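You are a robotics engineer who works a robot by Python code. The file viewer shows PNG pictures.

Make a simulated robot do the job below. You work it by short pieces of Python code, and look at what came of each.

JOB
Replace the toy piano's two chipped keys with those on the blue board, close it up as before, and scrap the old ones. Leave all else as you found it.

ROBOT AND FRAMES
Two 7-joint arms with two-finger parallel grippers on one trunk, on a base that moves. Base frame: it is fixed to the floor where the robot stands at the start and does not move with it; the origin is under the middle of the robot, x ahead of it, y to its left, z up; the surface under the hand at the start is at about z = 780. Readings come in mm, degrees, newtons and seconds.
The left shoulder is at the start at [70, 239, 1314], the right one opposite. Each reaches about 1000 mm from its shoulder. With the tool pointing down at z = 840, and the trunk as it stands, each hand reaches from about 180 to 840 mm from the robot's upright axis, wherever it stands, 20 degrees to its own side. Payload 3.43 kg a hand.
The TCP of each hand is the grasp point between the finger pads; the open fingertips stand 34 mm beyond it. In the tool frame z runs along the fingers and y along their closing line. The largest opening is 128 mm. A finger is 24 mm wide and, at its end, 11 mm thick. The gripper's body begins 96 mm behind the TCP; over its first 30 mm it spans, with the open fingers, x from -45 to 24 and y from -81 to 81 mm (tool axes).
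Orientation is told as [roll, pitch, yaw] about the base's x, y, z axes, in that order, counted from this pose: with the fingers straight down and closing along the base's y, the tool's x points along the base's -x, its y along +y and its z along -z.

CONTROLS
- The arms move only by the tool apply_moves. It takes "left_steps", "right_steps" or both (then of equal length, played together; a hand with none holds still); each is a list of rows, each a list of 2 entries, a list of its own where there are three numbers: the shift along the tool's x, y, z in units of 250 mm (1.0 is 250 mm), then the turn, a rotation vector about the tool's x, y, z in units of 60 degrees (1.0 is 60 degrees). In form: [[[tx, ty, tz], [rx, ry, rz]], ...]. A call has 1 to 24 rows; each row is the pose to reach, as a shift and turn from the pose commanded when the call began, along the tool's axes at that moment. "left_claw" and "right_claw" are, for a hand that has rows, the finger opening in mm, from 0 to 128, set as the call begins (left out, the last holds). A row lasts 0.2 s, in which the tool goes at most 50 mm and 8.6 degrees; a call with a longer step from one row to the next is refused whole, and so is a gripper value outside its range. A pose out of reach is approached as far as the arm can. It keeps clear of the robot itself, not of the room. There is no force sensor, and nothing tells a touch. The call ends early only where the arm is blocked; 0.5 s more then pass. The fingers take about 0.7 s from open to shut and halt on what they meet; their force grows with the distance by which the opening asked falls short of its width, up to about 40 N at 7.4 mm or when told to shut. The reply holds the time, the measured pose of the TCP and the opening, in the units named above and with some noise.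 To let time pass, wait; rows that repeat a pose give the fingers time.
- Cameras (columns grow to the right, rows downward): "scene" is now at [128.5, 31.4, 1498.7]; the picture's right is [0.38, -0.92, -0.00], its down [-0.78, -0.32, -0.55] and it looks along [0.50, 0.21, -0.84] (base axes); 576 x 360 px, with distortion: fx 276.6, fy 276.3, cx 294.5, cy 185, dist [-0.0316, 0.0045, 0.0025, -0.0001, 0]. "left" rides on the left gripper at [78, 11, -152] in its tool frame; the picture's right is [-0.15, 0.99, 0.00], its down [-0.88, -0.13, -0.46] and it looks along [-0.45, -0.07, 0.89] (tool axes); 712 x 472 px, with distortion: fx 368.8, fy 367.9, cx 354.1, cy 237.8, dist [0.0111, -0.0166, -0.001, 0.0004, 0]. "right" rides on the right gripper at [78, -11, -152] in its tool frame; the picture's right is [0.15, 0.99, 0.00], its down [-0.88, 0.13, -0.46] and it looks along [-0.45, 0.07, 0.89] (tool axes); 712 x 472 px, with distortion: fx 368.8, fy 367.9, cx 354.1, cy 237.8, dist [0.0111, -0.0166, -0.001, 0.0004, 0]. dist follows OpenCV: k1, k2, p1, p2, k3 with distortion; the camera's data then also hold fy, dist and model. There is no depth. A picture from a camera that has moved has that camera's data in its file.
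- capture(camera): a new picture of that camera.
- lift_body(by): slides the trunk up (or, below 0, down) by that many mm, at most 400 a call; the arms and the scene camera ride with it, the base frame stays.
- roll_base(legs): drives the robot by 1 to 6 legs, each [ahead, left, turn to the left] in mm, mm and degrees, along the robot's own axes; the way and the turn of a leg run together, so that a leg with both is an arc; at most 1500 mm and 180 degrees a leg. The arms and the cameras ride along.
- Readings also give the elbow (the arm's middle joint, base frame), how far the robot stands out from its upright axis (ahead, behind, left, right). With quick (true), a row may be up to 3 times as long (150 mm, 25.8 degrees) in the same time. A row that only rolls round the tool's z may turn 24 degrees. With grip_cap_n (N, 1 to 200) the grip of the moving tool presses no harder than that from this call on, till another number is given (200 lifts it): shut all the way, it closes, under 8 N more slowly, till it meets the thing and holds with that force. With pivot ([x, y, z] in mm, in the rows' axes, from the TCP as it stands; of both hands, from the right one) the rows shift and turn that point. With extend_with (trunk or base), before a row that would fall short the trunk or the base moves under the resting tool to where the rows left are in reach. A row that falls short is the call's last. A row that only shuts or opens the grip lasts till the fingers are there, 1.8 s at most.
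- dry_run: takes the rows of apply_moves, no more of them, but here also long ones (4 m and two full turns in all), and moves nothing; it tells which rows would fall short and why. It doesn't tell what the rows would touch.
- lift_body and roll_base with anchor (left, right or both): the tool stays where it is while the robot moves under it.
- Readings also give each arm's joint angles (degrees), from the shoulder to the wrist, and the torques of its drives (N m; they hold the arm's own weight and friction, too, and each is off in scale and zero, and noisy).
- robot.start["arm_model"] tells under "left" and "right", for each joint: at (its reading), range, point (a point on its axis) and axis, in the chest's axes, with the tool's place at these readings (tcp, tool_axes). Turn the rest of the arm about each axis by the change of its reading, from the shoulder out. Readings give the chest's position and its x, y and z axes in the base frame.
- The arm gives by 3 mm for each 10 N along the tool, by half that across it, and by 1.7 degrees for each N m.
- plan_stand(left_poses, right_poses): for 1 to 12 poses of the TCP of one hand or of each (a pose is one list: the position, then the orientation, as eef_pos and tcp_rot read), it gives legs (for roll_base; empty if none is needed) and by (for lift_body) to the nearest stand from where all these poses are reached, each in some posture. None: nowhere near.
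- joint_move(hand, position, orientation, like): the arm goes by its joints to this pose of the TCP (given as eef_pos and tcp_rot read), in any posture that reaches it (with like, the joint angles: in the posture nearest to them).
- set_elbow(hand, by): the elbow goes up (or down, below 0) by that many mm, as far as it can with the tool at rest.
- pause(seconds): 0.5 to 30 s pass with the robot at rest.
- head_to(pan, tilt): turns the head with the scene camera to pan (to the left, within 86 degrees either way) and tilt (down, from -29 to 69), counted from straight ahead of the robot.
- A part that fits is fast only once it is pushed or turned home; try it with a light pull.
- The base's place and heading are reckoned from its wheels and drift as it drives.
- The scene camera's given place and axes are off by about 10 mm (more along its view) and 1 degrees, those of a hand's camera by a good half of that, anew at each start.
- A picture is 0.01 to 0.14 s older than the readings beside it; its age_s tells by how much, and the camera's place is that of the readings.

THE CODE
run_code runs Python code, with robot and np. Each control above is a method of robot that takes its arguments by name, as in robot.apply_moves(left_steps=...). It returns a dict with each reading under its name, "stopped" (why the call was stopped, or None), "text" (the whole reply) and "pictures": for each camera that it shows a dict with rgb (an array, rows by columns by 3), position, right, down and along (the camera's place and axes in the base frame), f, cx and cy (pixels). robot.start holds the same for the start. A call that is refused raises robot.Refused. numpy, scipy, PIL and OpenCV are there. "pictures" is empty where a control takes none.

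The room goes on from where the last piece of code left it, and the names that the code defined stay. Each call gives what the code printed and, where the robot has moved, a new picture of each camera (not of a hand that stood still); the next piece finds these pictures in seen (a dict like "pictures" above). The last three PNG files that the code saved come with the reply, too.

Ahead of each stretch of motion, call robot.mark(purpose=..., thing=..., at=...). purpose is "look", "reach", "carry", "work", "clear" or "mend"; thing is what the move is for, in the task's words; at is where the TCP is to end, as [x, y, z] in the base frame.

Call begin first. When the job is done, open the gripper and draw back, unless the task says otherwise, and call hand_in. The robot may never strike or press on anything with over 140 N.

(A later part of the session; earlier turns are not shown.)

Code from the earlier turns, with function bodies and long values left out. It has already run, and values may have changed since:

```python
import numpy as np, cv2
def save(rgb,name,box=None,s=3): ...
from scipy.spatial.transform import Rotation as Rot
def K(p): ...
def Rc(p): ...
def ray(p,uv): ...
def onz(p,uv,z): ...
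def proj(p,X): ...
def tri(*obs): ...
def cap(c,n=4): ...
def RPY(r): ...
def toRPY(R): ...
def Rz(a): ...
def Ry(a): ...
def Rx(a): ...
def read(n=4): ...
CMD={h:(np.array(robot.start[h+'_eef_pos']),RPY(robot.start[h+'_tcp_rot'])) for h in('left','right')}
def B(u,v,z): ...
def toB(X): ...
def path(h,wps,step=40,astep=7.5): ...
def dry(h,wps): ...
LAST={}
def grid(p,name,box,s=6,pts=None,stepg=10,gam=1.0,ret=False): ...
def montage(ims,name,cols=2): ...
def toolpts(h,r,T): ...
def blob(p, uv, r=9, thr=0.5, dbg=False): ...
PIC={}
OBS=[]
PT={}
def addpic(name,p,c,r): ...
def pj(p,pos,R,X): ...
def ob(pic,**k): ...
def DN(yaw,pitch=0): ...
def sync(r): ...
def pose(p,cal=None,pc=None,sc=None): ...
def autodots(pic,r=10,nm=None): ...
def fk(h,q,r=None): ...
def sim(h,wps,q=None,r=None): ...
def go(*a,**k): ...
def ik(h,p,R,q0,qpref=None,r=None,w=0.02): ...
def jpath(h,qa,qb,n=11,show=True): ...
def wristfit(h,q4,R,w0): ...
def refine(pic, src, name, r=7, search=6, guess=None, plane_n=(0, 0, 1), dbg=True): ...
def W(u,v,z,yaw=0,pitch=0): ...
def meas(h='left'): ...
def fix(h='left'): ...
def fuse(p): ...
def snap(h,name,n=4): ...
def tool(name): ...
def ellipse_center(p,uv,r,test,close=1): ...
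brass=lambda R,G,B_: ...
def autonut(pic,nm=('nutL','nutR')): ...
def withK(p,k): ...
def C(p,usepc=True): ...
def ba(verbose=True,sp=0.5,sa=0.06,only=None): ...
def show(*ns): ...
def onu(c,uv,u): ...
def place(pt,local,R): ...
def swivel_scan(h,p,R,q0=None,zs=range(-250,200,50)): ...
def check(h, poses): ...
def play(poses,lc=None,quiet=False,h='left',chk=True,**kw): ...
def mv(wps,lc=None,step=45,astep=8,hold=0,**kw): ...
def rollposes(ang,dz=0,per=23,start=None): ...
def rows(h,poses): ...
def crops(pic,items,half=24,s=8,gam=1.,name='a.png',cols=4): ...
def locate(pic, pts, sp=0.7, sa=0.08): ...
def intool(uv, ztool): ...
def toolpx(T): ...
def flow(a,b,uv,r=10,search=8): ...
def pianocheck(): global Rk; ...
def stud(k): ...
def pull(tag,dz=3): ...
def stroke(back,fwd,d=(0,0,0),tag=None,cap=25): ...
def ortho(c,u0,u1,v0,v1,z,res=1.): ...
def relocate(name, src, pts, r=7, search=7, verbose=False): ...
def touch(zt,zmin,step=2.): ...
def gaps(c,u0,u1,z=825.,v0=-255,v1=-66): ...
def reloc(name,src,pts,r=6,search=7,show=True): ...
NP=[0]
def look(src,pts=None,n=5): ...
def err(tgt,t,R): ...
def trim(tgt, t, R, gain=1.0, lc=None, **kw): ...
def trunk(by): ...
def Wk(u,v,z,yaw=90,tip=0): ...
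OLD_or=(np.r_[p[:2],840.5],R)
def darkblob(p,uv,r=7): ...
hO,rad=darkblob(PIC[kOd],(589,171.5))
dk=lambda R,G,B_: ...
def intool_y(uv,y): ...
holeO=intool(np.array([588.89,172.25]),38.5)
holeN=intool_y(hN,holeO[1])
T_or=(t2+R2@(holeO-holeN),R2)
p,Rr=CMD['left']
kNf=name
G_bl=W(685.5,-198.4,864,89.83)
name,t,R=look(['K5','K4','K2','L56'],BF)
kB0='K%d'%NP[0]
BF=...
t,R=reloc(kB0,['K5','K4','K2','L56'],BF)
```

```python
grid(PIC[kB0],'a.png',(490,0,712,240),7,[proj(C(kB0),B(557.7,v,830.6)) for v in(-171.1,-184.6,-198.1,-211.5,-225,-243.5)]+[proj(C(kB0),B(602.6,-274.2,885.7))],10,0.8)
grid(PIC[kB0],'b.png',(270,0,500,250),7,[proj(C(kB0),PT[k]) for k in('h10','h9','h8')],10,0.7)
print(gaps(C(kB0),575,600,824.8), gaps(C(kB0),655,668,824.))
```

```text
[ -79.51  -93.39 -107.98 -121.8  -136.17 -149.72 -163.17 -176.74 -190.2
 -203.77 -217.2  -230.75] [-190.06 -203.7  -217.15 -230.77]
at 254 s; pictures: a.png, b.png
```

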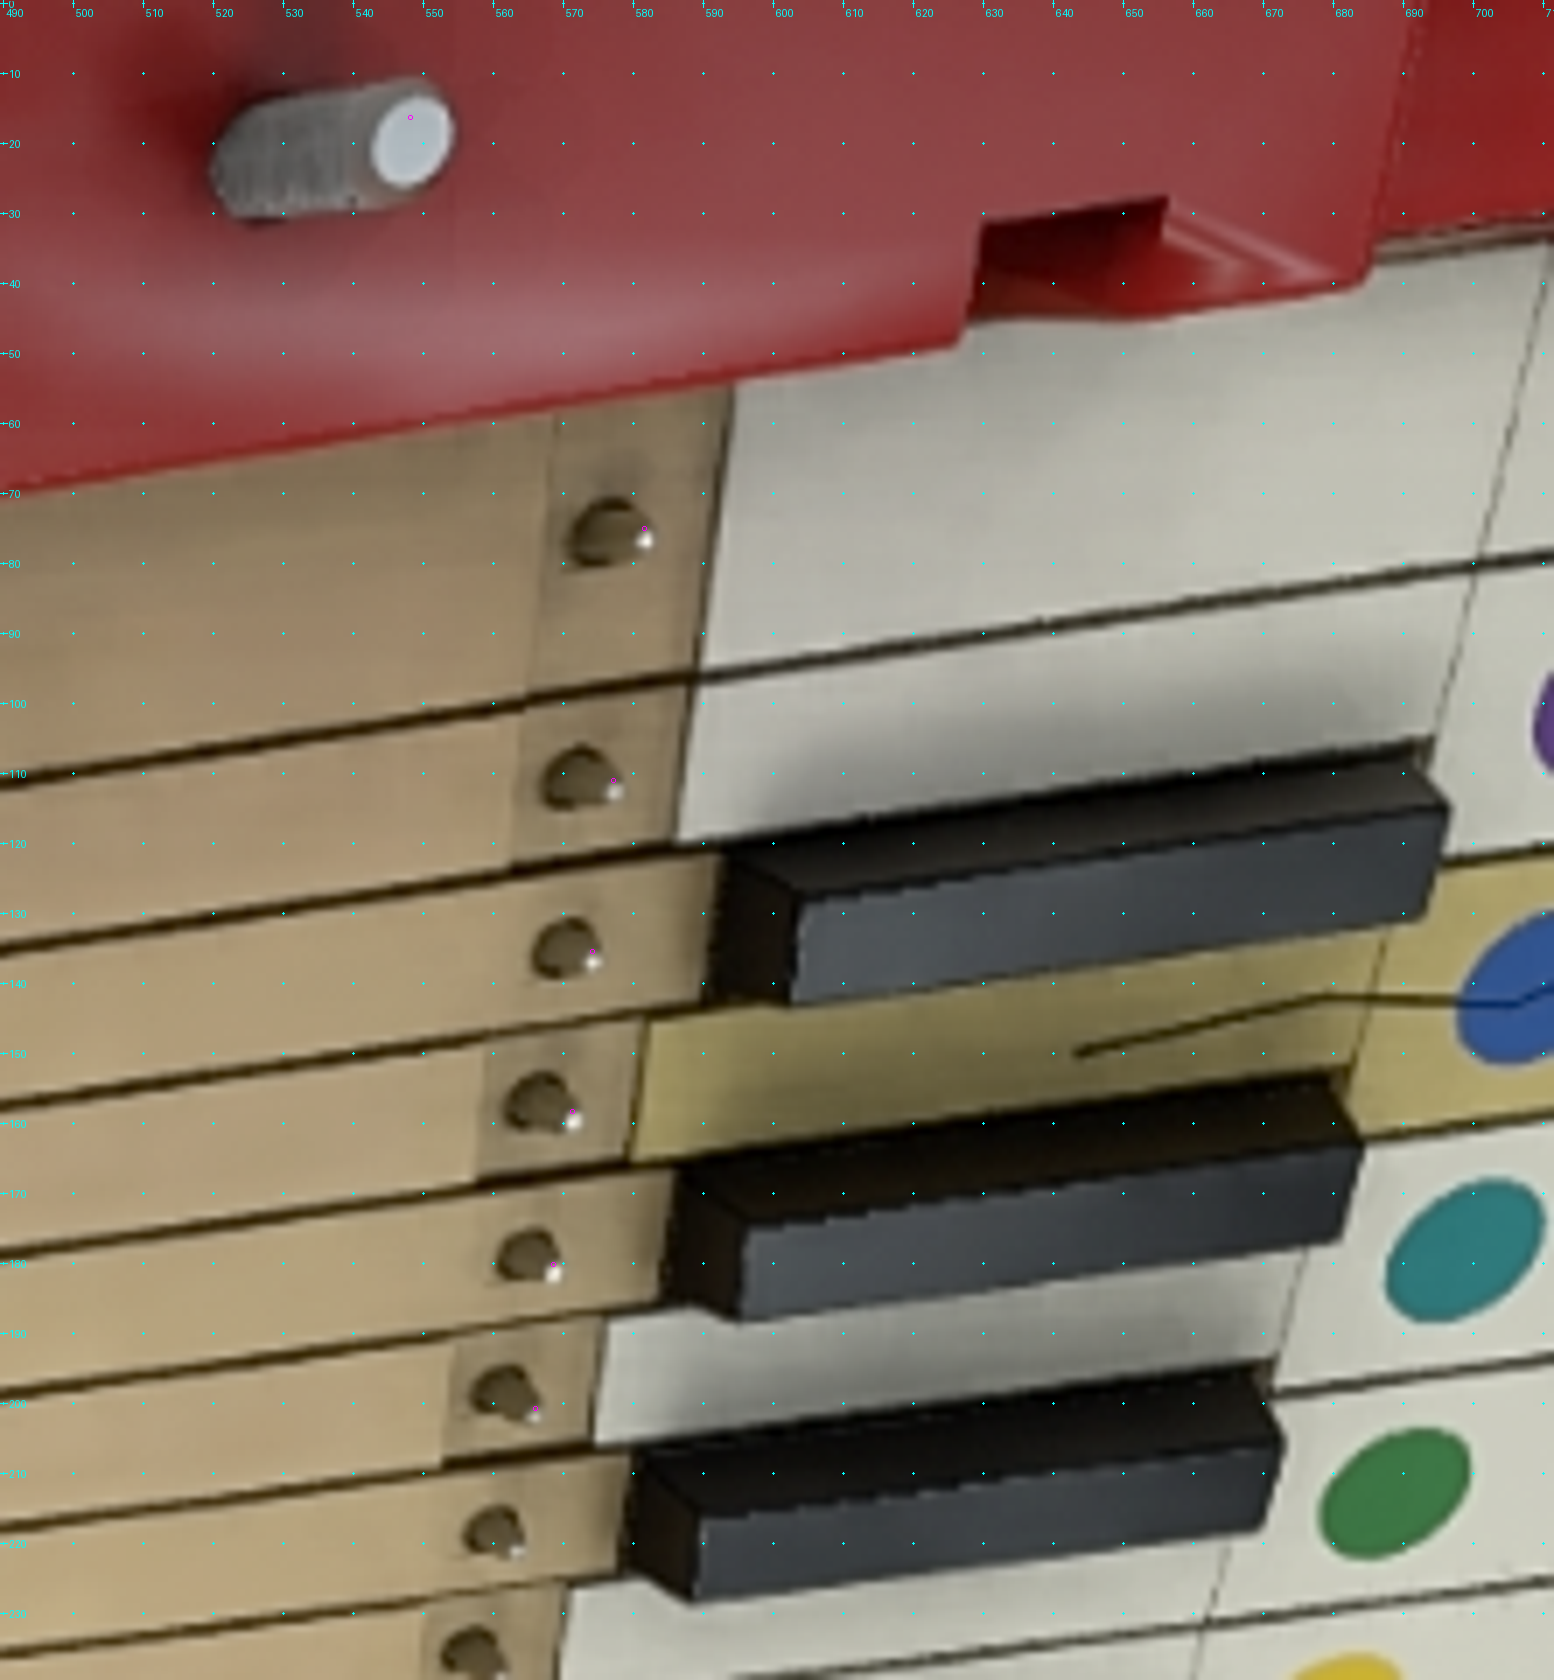

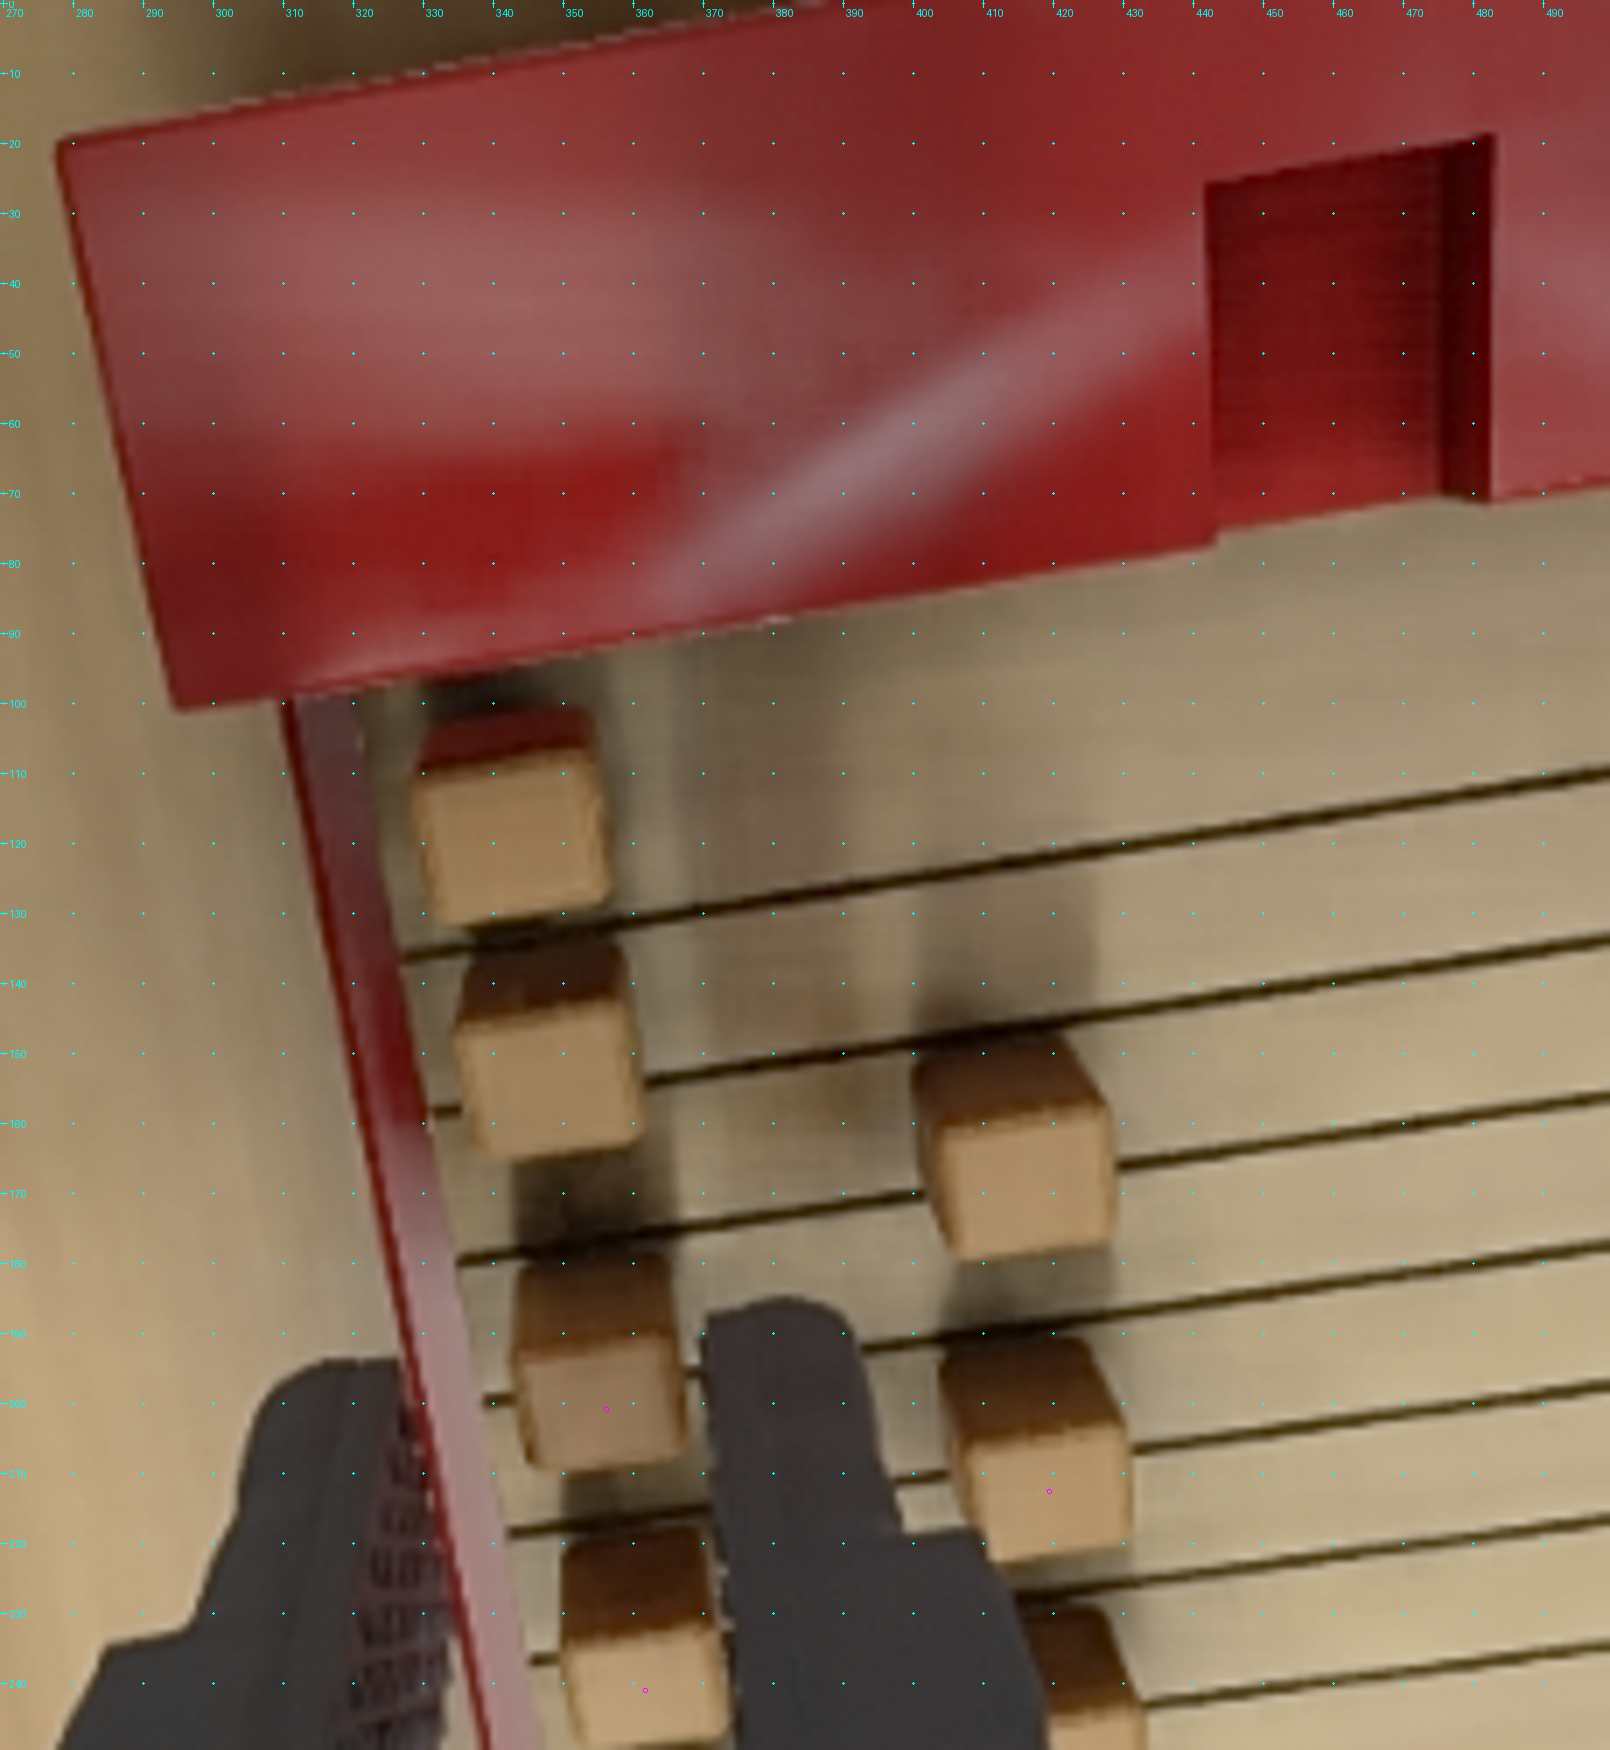

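```python
c=C(kB0)
new={'q13':((581.7,76.6),830.6),'q12':((577.3,112.4),830.6),'q11':((574.2,136.8),830.6),'q10':((571.4,159.6),830.6),'q9':((568.6,181.4),830.6),'q8':((565.9,201.6),830.6),'q7':((563.3,220.9),830.6),
'stR':((548.3,19.6),885.7),'rBo':((277.6,19.8),867),'rBi':((294.6,101.3),867),'nRBo':((441.6,25.6),867),'nRFo':((483,18.4),867),'nRFi':((482.6,71.5),867),'nRBi':((443,77.6),867),'sRBo':((629.8,31.8),867),'sRFo':((656.4,27.6),867),'sRBi':((626.5,48.8),867),'cRFi':((684.5,39.6),867),
'hh13':((343,119),849),'hh12':((348,153.5),849),'hh11':((416,168.6),848),'hh9':((419.3,213),848),'hh10':((355.5,200.2),849)}
for k,(uv,z) in new.items():
    PT[k]=onz(c,np.array(uv,float),z); ob(kB0,**{k:uv}); print(k,toB(PT[k]).round(1),end='; ')
BF=[k for k in new if k not in('q10','hh10')]+['teal','grn','yel','red']
q10=toB(PT['q10']); print(q10)
G_bl=W(685.4+q10[0]-557.8,q10[1]-0.4,864,89.85)
t,R=tool(kB0)
tg=(G_bl[0]+[0,0,20],G_bl[1]); p,Rc_=CMD['left']
dR=Rot.from_matrix(tg[1]@R.T).as_matrix(); off=tg[0]-t
play([(p+off,dR@Rc_),(p+off-[0,0,10],dR@Rc_),(p+off-[0,0,19],dR@Rc_)])
name,t,R=look([kB0],BF); kB1=name
print(err(G_bl,t,R))
save(PIC[name]['rgb'],'a.png',None,2)
```

```text
q13 [ 557.5 -242.7  830.6]; q12 [ 557.5 -224.2  830.6]; q11 [ 557.5 -210.7  830.6]; q10 [ 557.5 -197.3  830.6]; q9 [ 557.6 -183.7  830.6]; q8 [ 557.6 -170.5  830.6]; q7 [ 557.8 -157.1  830.6]; stR [ 602.5 -273.1  885.7]; rBo [ 704.4 -289.4  867. ]; rBi [ 704.6 -257.2  867. ]; nRBo [ 637.6 -277.1  867. ]; nRFo [ 620.6 -277.2  867. ]; nRFi [ 620.6 -256.9  867. ]; nRBi [ 637.8 -257.1  867. ]; sRBo [ 559.5 -263.4  867. ]; sRFo [ 548.6 -263.5  867. ]; sRBi [ 559.8 -256.9  867. ]; cRFi [ 535.5 -257.2  867. ]; hh13 [ 685.2 -243.3  849. ]; hh12 [ 685.5 -225.3  849. ]; hh11 [ 650.1 -211.3  848. ]; hh9 [ 650.1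 -184.5  848. ]; hh10 [ 685.5 -198.3  849. ]; [ 557.5144052  -197.30570942  830.6       ]
t 255.4 B [ 684.1 -198.   864.2] rpy [0.1, 0.1, 103.1] err [1.5 1.5 1.5] [-0.3  0.2  0.4] gap 22.0 q [75.5, -0.4, -101.4, 55.7, -96.0, 72.4, -18.5] elb [ 547.   96. 1208.] tq [30.82, -4.19, 9.1, 4.32, 0.25, -0.05, 0.71]
K13 20 pts rms 0.1 bad [] pc [-0.   -0.01 -0.03  0.86  1.08  0.57] tool [ 684.31 -197.37  865.72] [1.300e-01 7.000e-02 9.007e+01]
(array([-0.80772179,  0.33686692,  1.72347262]), array([-0.0726406 ,  0.13094381,  0.21507777]))
at 255 s; pictures: scene, left, a.png
```

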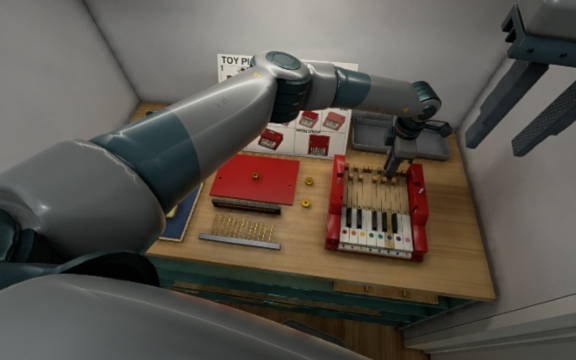

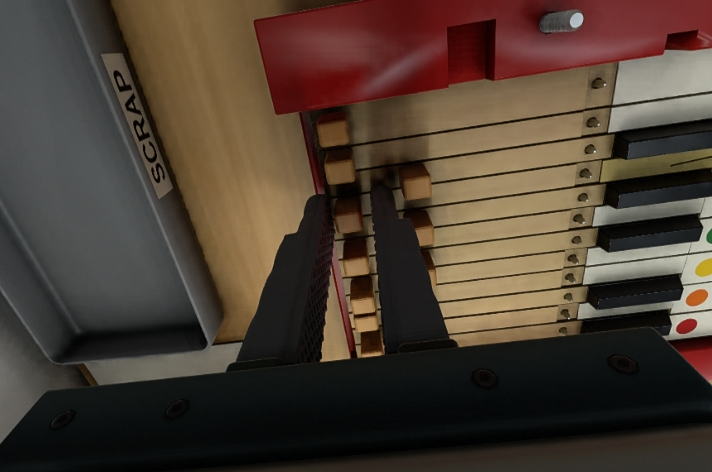

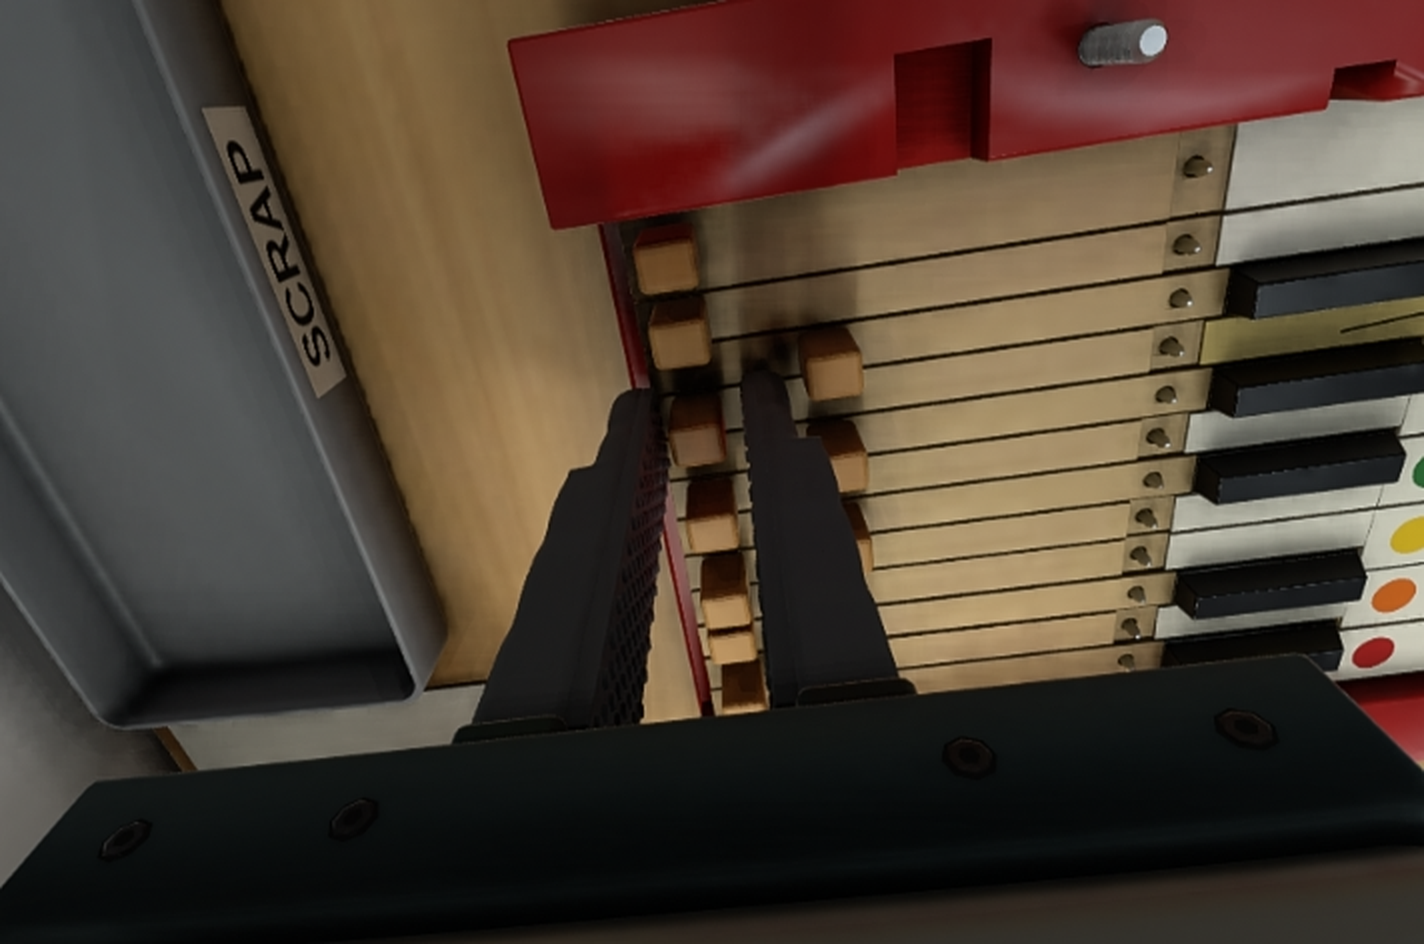

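```python
G_bl=W(685.4,-197.9,864,89.85)
trim(G_bl,t,R)
name,t,R=look([kB1,kB0],BF); print(err(G_bl,t,R))
e=err(G_bl,t,R)
if np.abs(e[0][:2]).max()<1.0:
    play([CMD['left']],lc=0,grip_cap_n=32)
    name,t,R=look([kB1,kB0],BF); kBa=name; print(err(G_bl,t,R))
    robot.mark(purpose="carry",thing="chipped blue key",at=[float(x) for x in B(700.8,465,840.5)])
    trunk(9)
    name,t,R=look([kB1,kB0],BF); kBb=name; print(err(G_bl,t,R))
    montage([grid(PIC[k],None,(520,90,712,230),5,None,20,0.7,True) for k in(kBa,kBb)]+[grid(PIC[k],None,(300,130,492,270),5,None,20,0.7,True) for k in(kBa,kBb)],'a.png',2)
```

```text
K14 21 pts rms 0.2 bad ['hh9'] pc [-0.07 -0.05 -0.07  0.11  0.98 -0.1 ] tool [ 685.03 -198.31  864.3 ] [-0.32 -0.   89.56]
(array([-0.36671631, -0.41296011,  0.29945605]), array([ 0.00203775, -0.31912798, -0.28677946]))
t 257.0 B [ 685.5 -198.7  864. ] rpy [-0.1, -0.2, 102.6] err [1.8 1.3 3. ] [-0.   0.2  0.1] gap 13.0 q [75.4, -0.7, -101.6, 55.2, -96.2, 72.4, -19.1] elb [ 548.   96. 1206.] tq [31.23, -4.02, 9.2, 4.47, 0.13, 0.1, 0.65]
K15 20 pts rms 0.17 bad ['hh13', 'hh12'] pc [-0.04 -0.02 -0.11  0.26  0.63  0.26] tool [ 685.38 -198.04  864.26] [-0.12 -0.13 89.63]
(array([-0.01958178, -0.1389356 ,  0.26390146]), array([ 0.12809635, -0.11576399, -0.21980737]))
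trunk 9 t 257.7 stopped None chest dz 4.9 B [ 684.  -198.2  872.4] tq [32.09, -4.65, 9.33, 4.41, 0.36, 0.12, 0.64] travel [-807.0, 133.0]
K16 21 pts rms 0.14 bad ['hh13', 'hh12'] pc [-0.03  0.01 -0.07  1.7   1.18  0.58] tool [ 685.28 -197.96  873.66] [-0.2  -0.14 89.62]
(array([-0.11633498, -0.05609353,  9.65890817]), array([ 0.1426633 , -0.19841535, -0.23058132]))
at 258 s; pictures: scene, right, left, a.png
```

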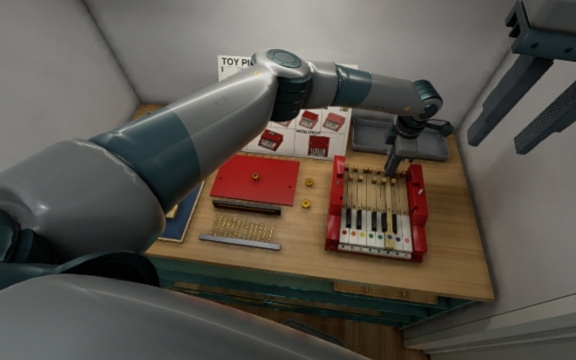

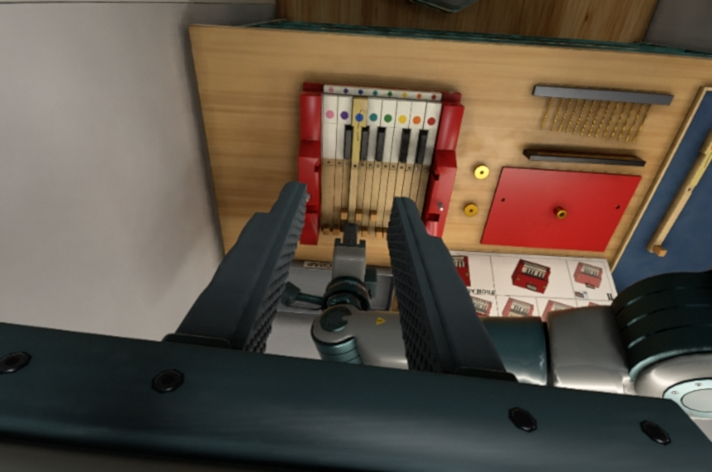

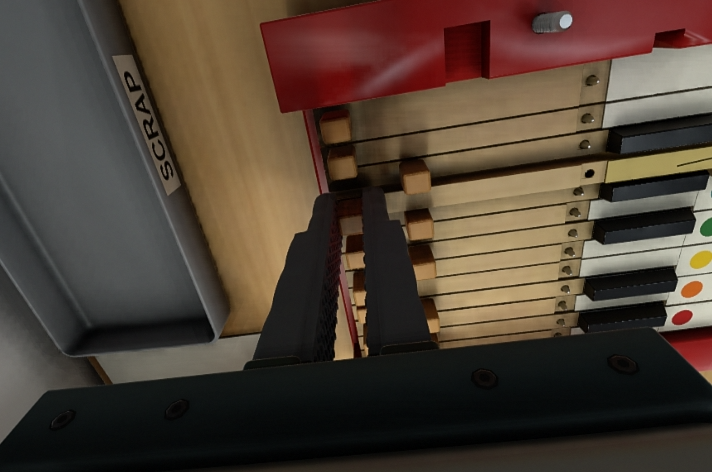

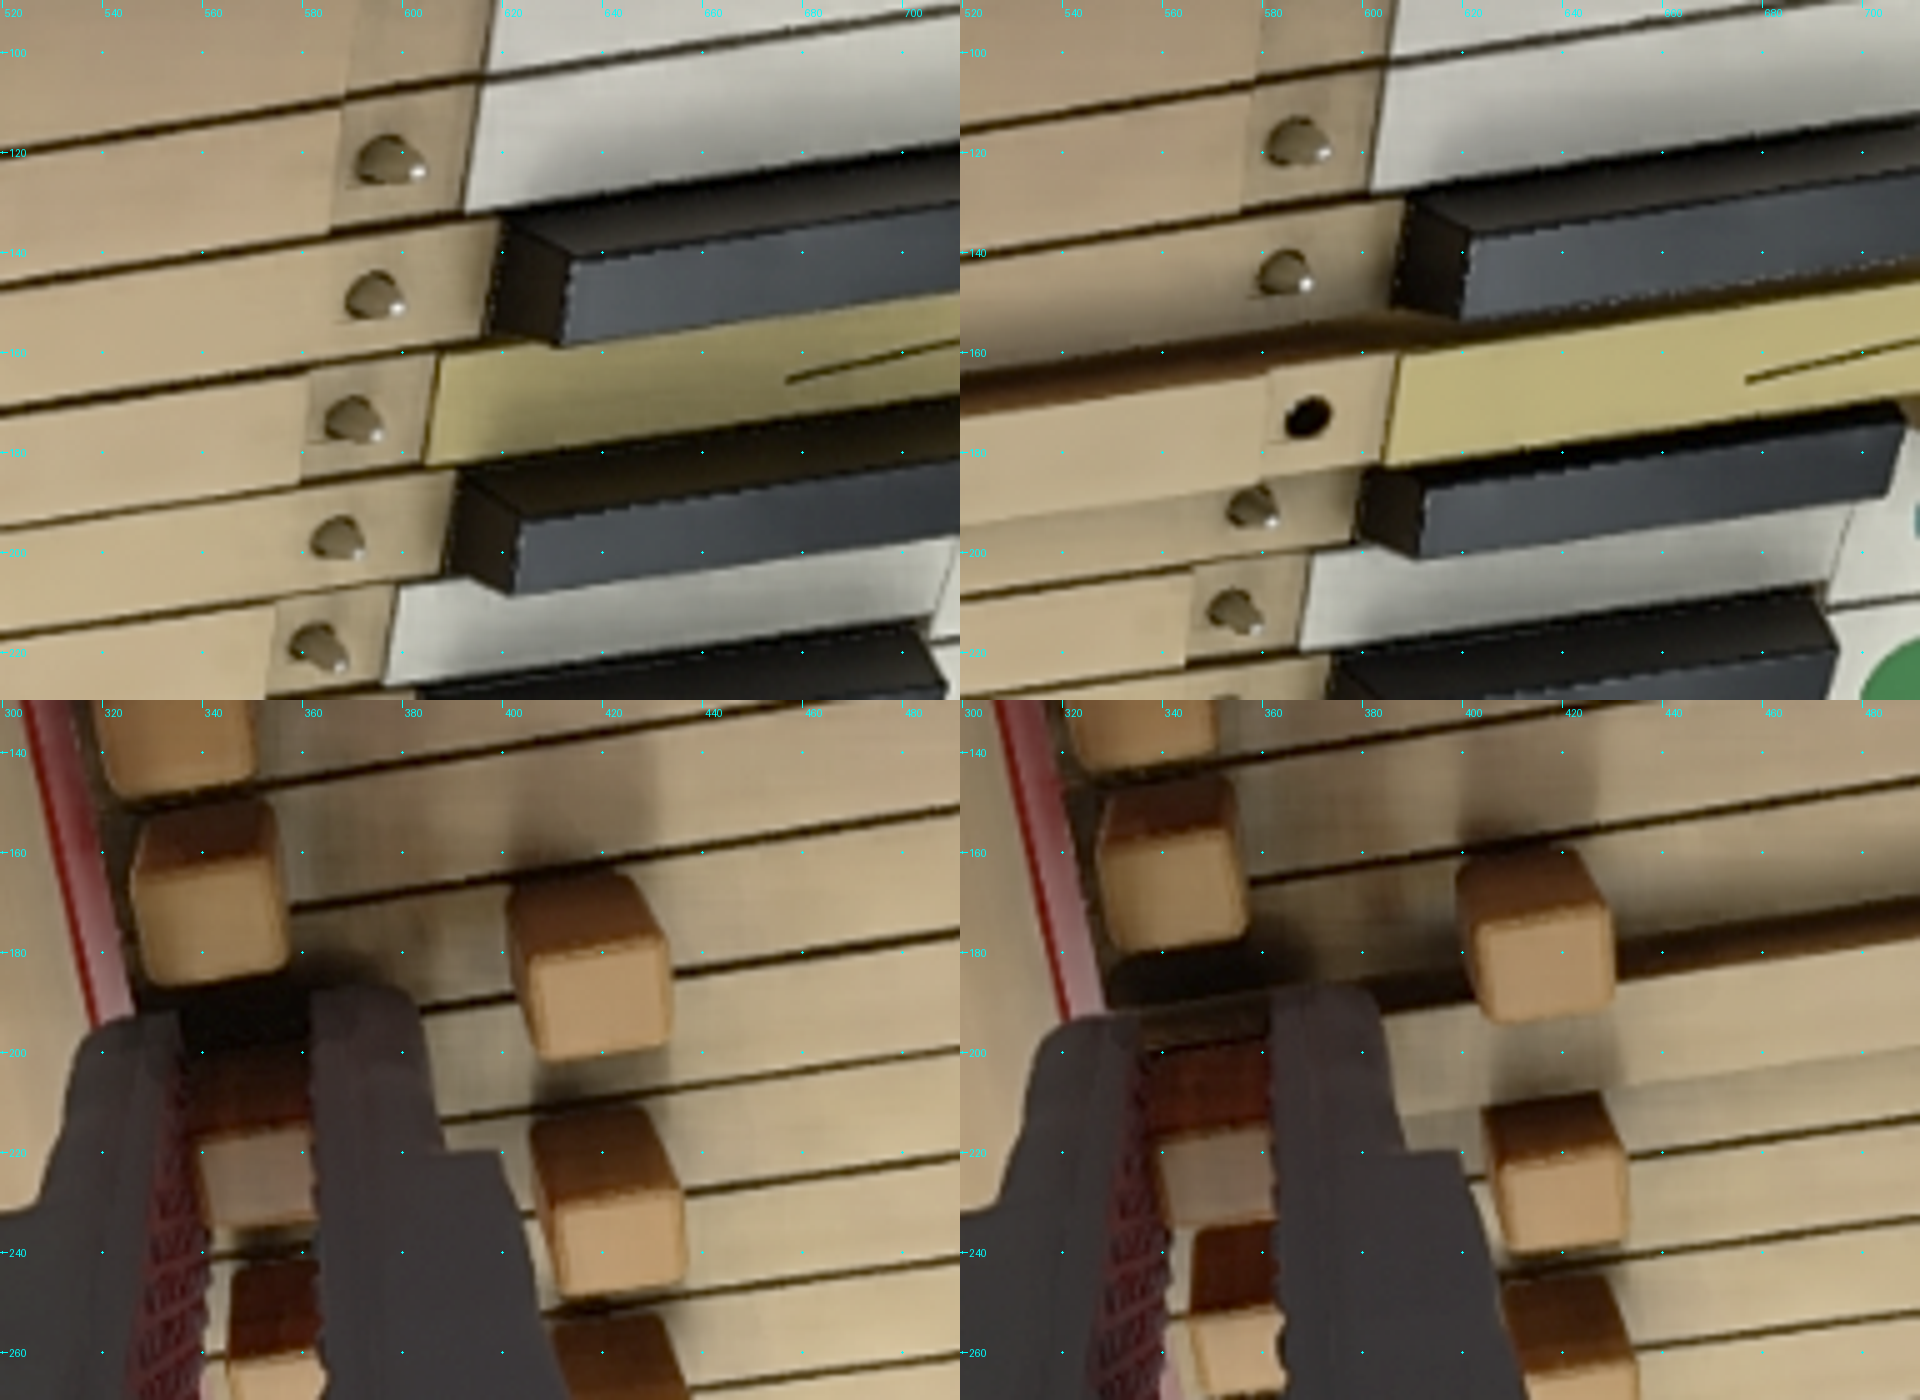

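```python
BF=[k for k in BF if k not in('hh13','hh12')]+['hh13','hh12']
trunk(15)
name,t,R=look([kBb,kB0,kB1],BF); kBc=name; print(err(G_bl,t,R))
hB=ellipse_center(PIC[kBc],hO+[0,1],8,dk); print(hB)
if np.abs(hB[0]-ellipse_center(PIC[kBb],hO+[0,1],8,dk)[0]).max()<1.5:
    trunk(24)
    name,t,R=look([kBc,kB0,kB1],BF); kBd=name; print(err(G_bl,t,R), ellipse_center(PIC[kBd],hO+[0,1],8,dk))
    save(PIC[name]['rgb'],'a.png',None,2)
print(OLD_or, toB(OLD_or[0]))
print({k:v for k,v in LAST.items() if 'stand' in k or 'out' in k})
```

```text
trunk 15 t 258.5 stopped None chest dz 14.7 B [ 684.5 -198.8  886.3] tq [32.02, -5.24, 9.37, 4.42, 0.35, 0.17, 0.68] travel [-822.0, 118.0]
K17 22 pts rms 0.2 bad ['hh11', 'hh12'] pc [ 0.    0.01 -0.16  1.01  1.09  0.69] tool [ 684.81 -197.99  887.52] [-0.18 -0.11 89.67]
(array([-0.58606079, -0.09016923, 23.51839723]), array([ 0.10967131, -0.17881137, -0.18031635]))
(array([588.97832837, 173.24923414]), np.float64(4.474782819059388))
trunk 24 t 259.3 stopped None chest dz 25.8 B [ 685.2 -197.9  911.1] tq [31.41, -5.31, 9.53, 3.99, 0.35, 0.13, 0.66] travel [-846.0, 94.0]
K18 19 pts rms 0.19 bad ['teal'] pc [ 0.03 -0.04 -0.16  0.59  1.18  0.21] tool [ 684.84 -197.85  911.82] [-0.13 -0.1  89.68]
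(array([-0.55526522,  0.05305168, 47.81684122]), array([ 0.10396997, -0.12750888, -0.17239607])) (array([588.89937614, 173.2898901 ]), np.float64(4.479226497233876))
(array([589.6, 567.2, 840.5]), array([[ 0.21984319, -0.97537686,  0.01757687],
       [-0.97552117, -0.21970763,  0.00932741],
       [-0.00523596, -0.01919718, -0.99980201]])) [702.81285189 418.80555778 840.5       ]
{'stands out': [751.0, 299.0, 300.0, 415.0]}
at 259 s; pictures: scene, right, left, a.png
```

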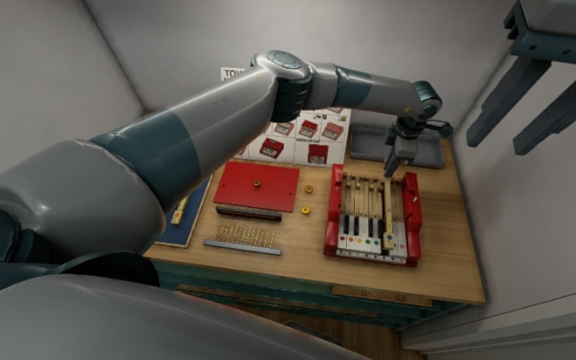

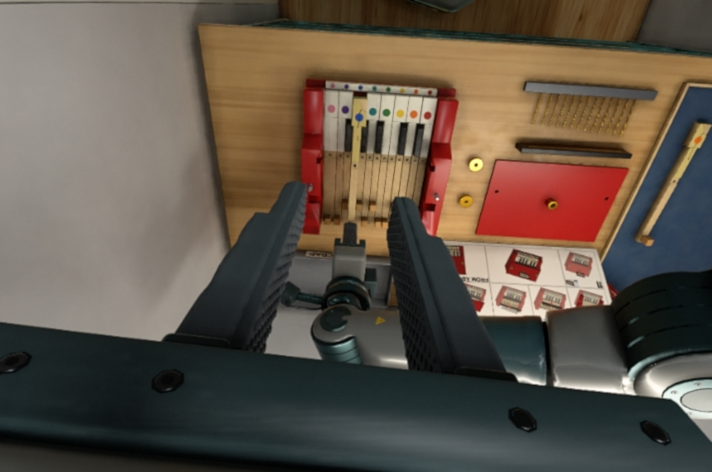

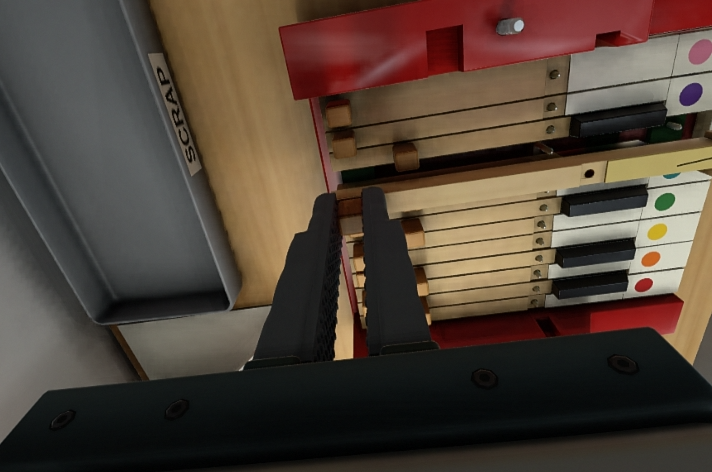

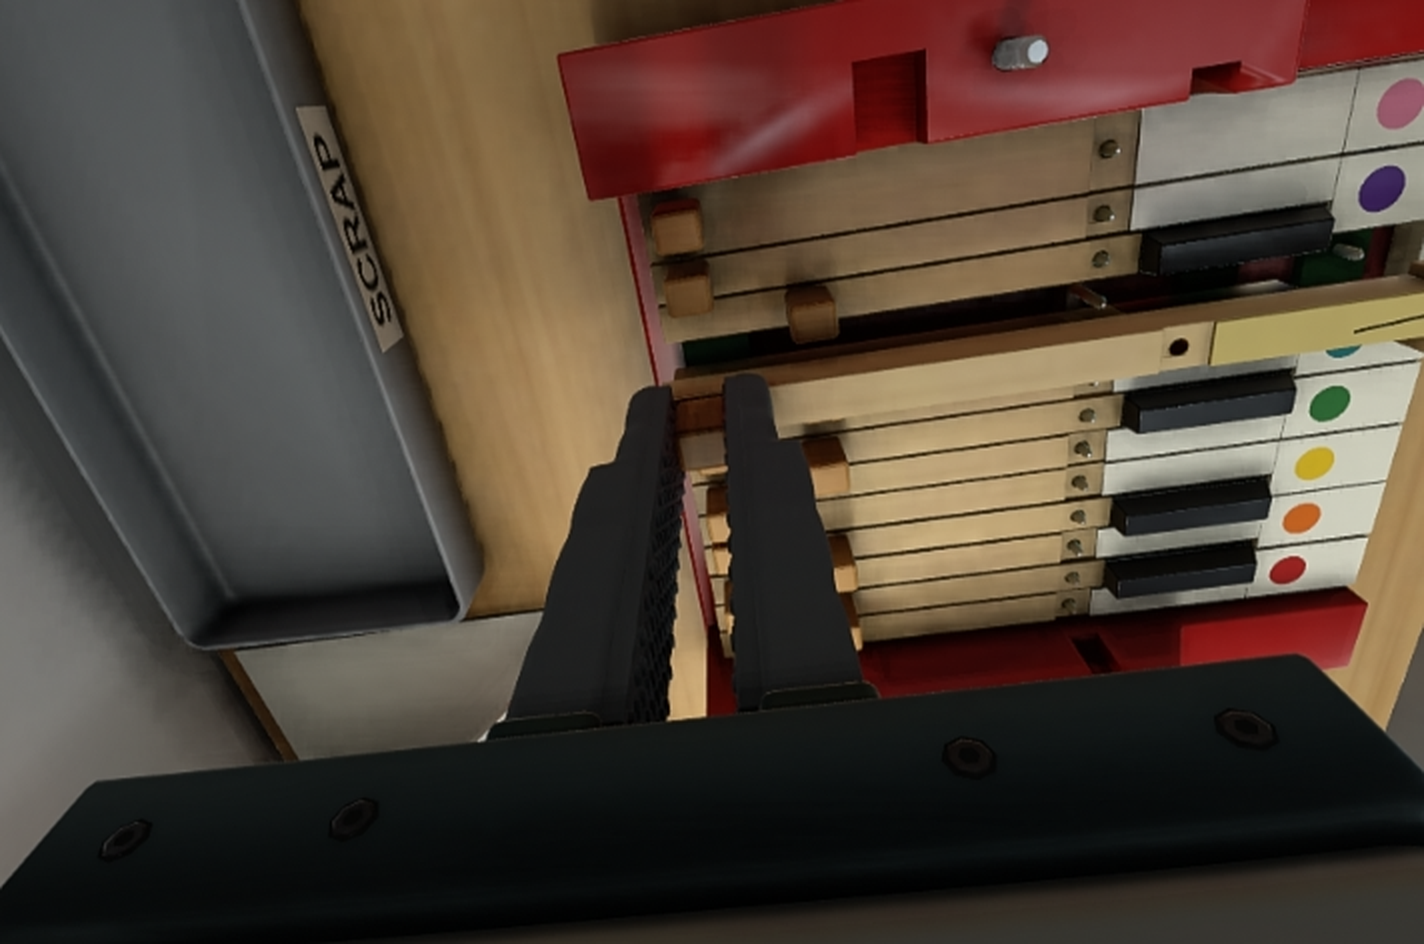

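```python
hBo=hB[0].copy(); holeBo=intool_y(hBo,holeO[1]); tBa,RBa=tool(kBa); print(holeBo,toB(tBa+RBa@holeBo))
fix()
robot.mark(purpose="carry",thing="chipped blue key",at=[float(x) for x in B(700.8,472,840.5)])
wp=[W(685,-196,950,90),W(675,-130,968,90),W(670,300,968,90),W(700.8,472,965,90)]
sim('left',wp)
mv(wp,step=48,hold=1)
snap('left','B8',3)
save(PIC['B8']['rgb'],'a.png',None,2)
```

```text
[  0.21287701 127.46740029  38.29159092] [ 557.99208955 -197.34334713  825.71575928]
left elbow v extreme 568.0 worst swivel 572.0 miss 0.0 dist 700.0 q end [  82.   71. -105.   82.  -89.   67.  -66.]
t 264.1 B [698.6 471.2 962.5] rpy [0.0, 0.2, 103.0] err [-2.2 -0.8 -2.5] [-0.2 -0.  -0.1] gap 13.0 q [82.0, 71.7, -105.2, 83.7, -90.0, 66.8, -64.7] elb [ 400.  573. 1331.] tq [19.44, 1.04, 10.71, 3.8, 0.23, 0.2, 0.73]
at 264 s; pictures: scene, left, a.png
```

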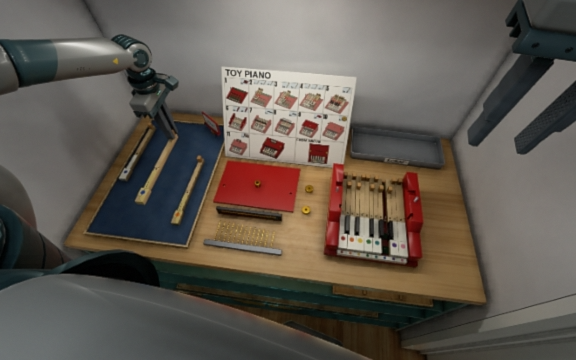

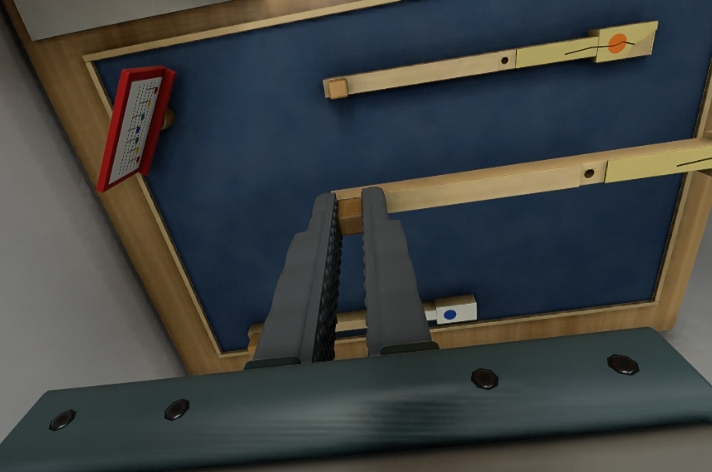

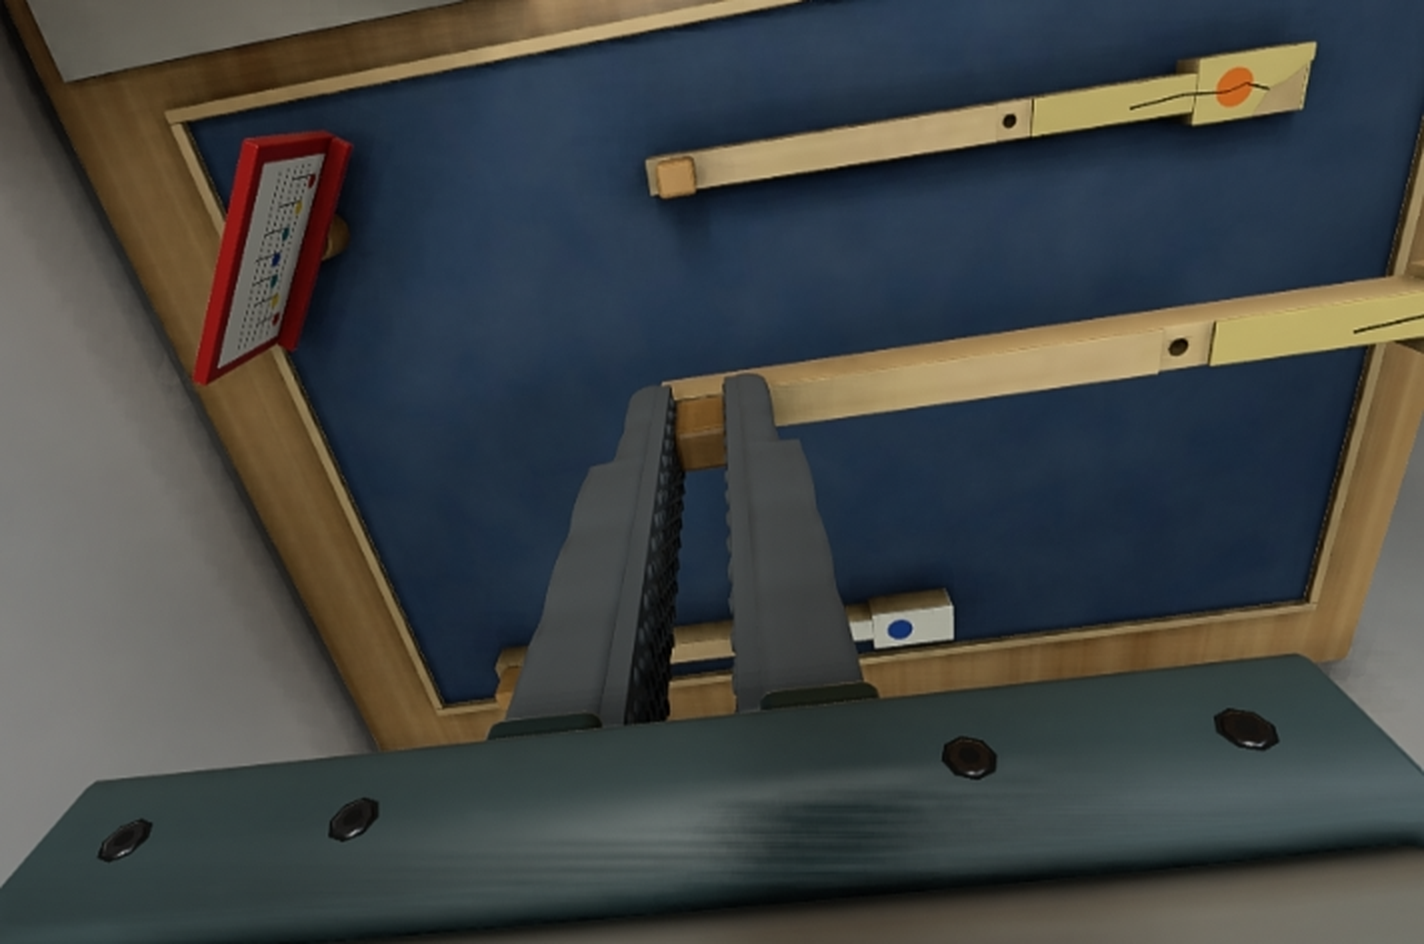

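```python
T0=np.array(LAST['left_joint torques'])
trunk(-121)
snap('left','B9',4)
print(ellipse_center(PIC['B9'],hBo,8,dk),hBo)
save(PIC['B9']['rgb'],'a.png',None,2)
c=C('B8'); print('new blue dot',toB(onz(c,blob(PIC['B8'],(450,314.5),9),802)))
```

```text
trunk -121 t 266.3 stopped None chest dz -117.9 B [698.8 470.7 843.6] tq [18.53, 0.73, 10.1, 3.51, 0.14, 0.01, 0.7] travel [-725.0, 215.0]
(array([586.3729993 , 172.24721642]), np.float64(4.365639063786019)) [588.97832837 173.24923414]
new blue dot [622.48426178 661.94782589 802.        ]
at 266 s; pictures: scene, right, left, a.png
```

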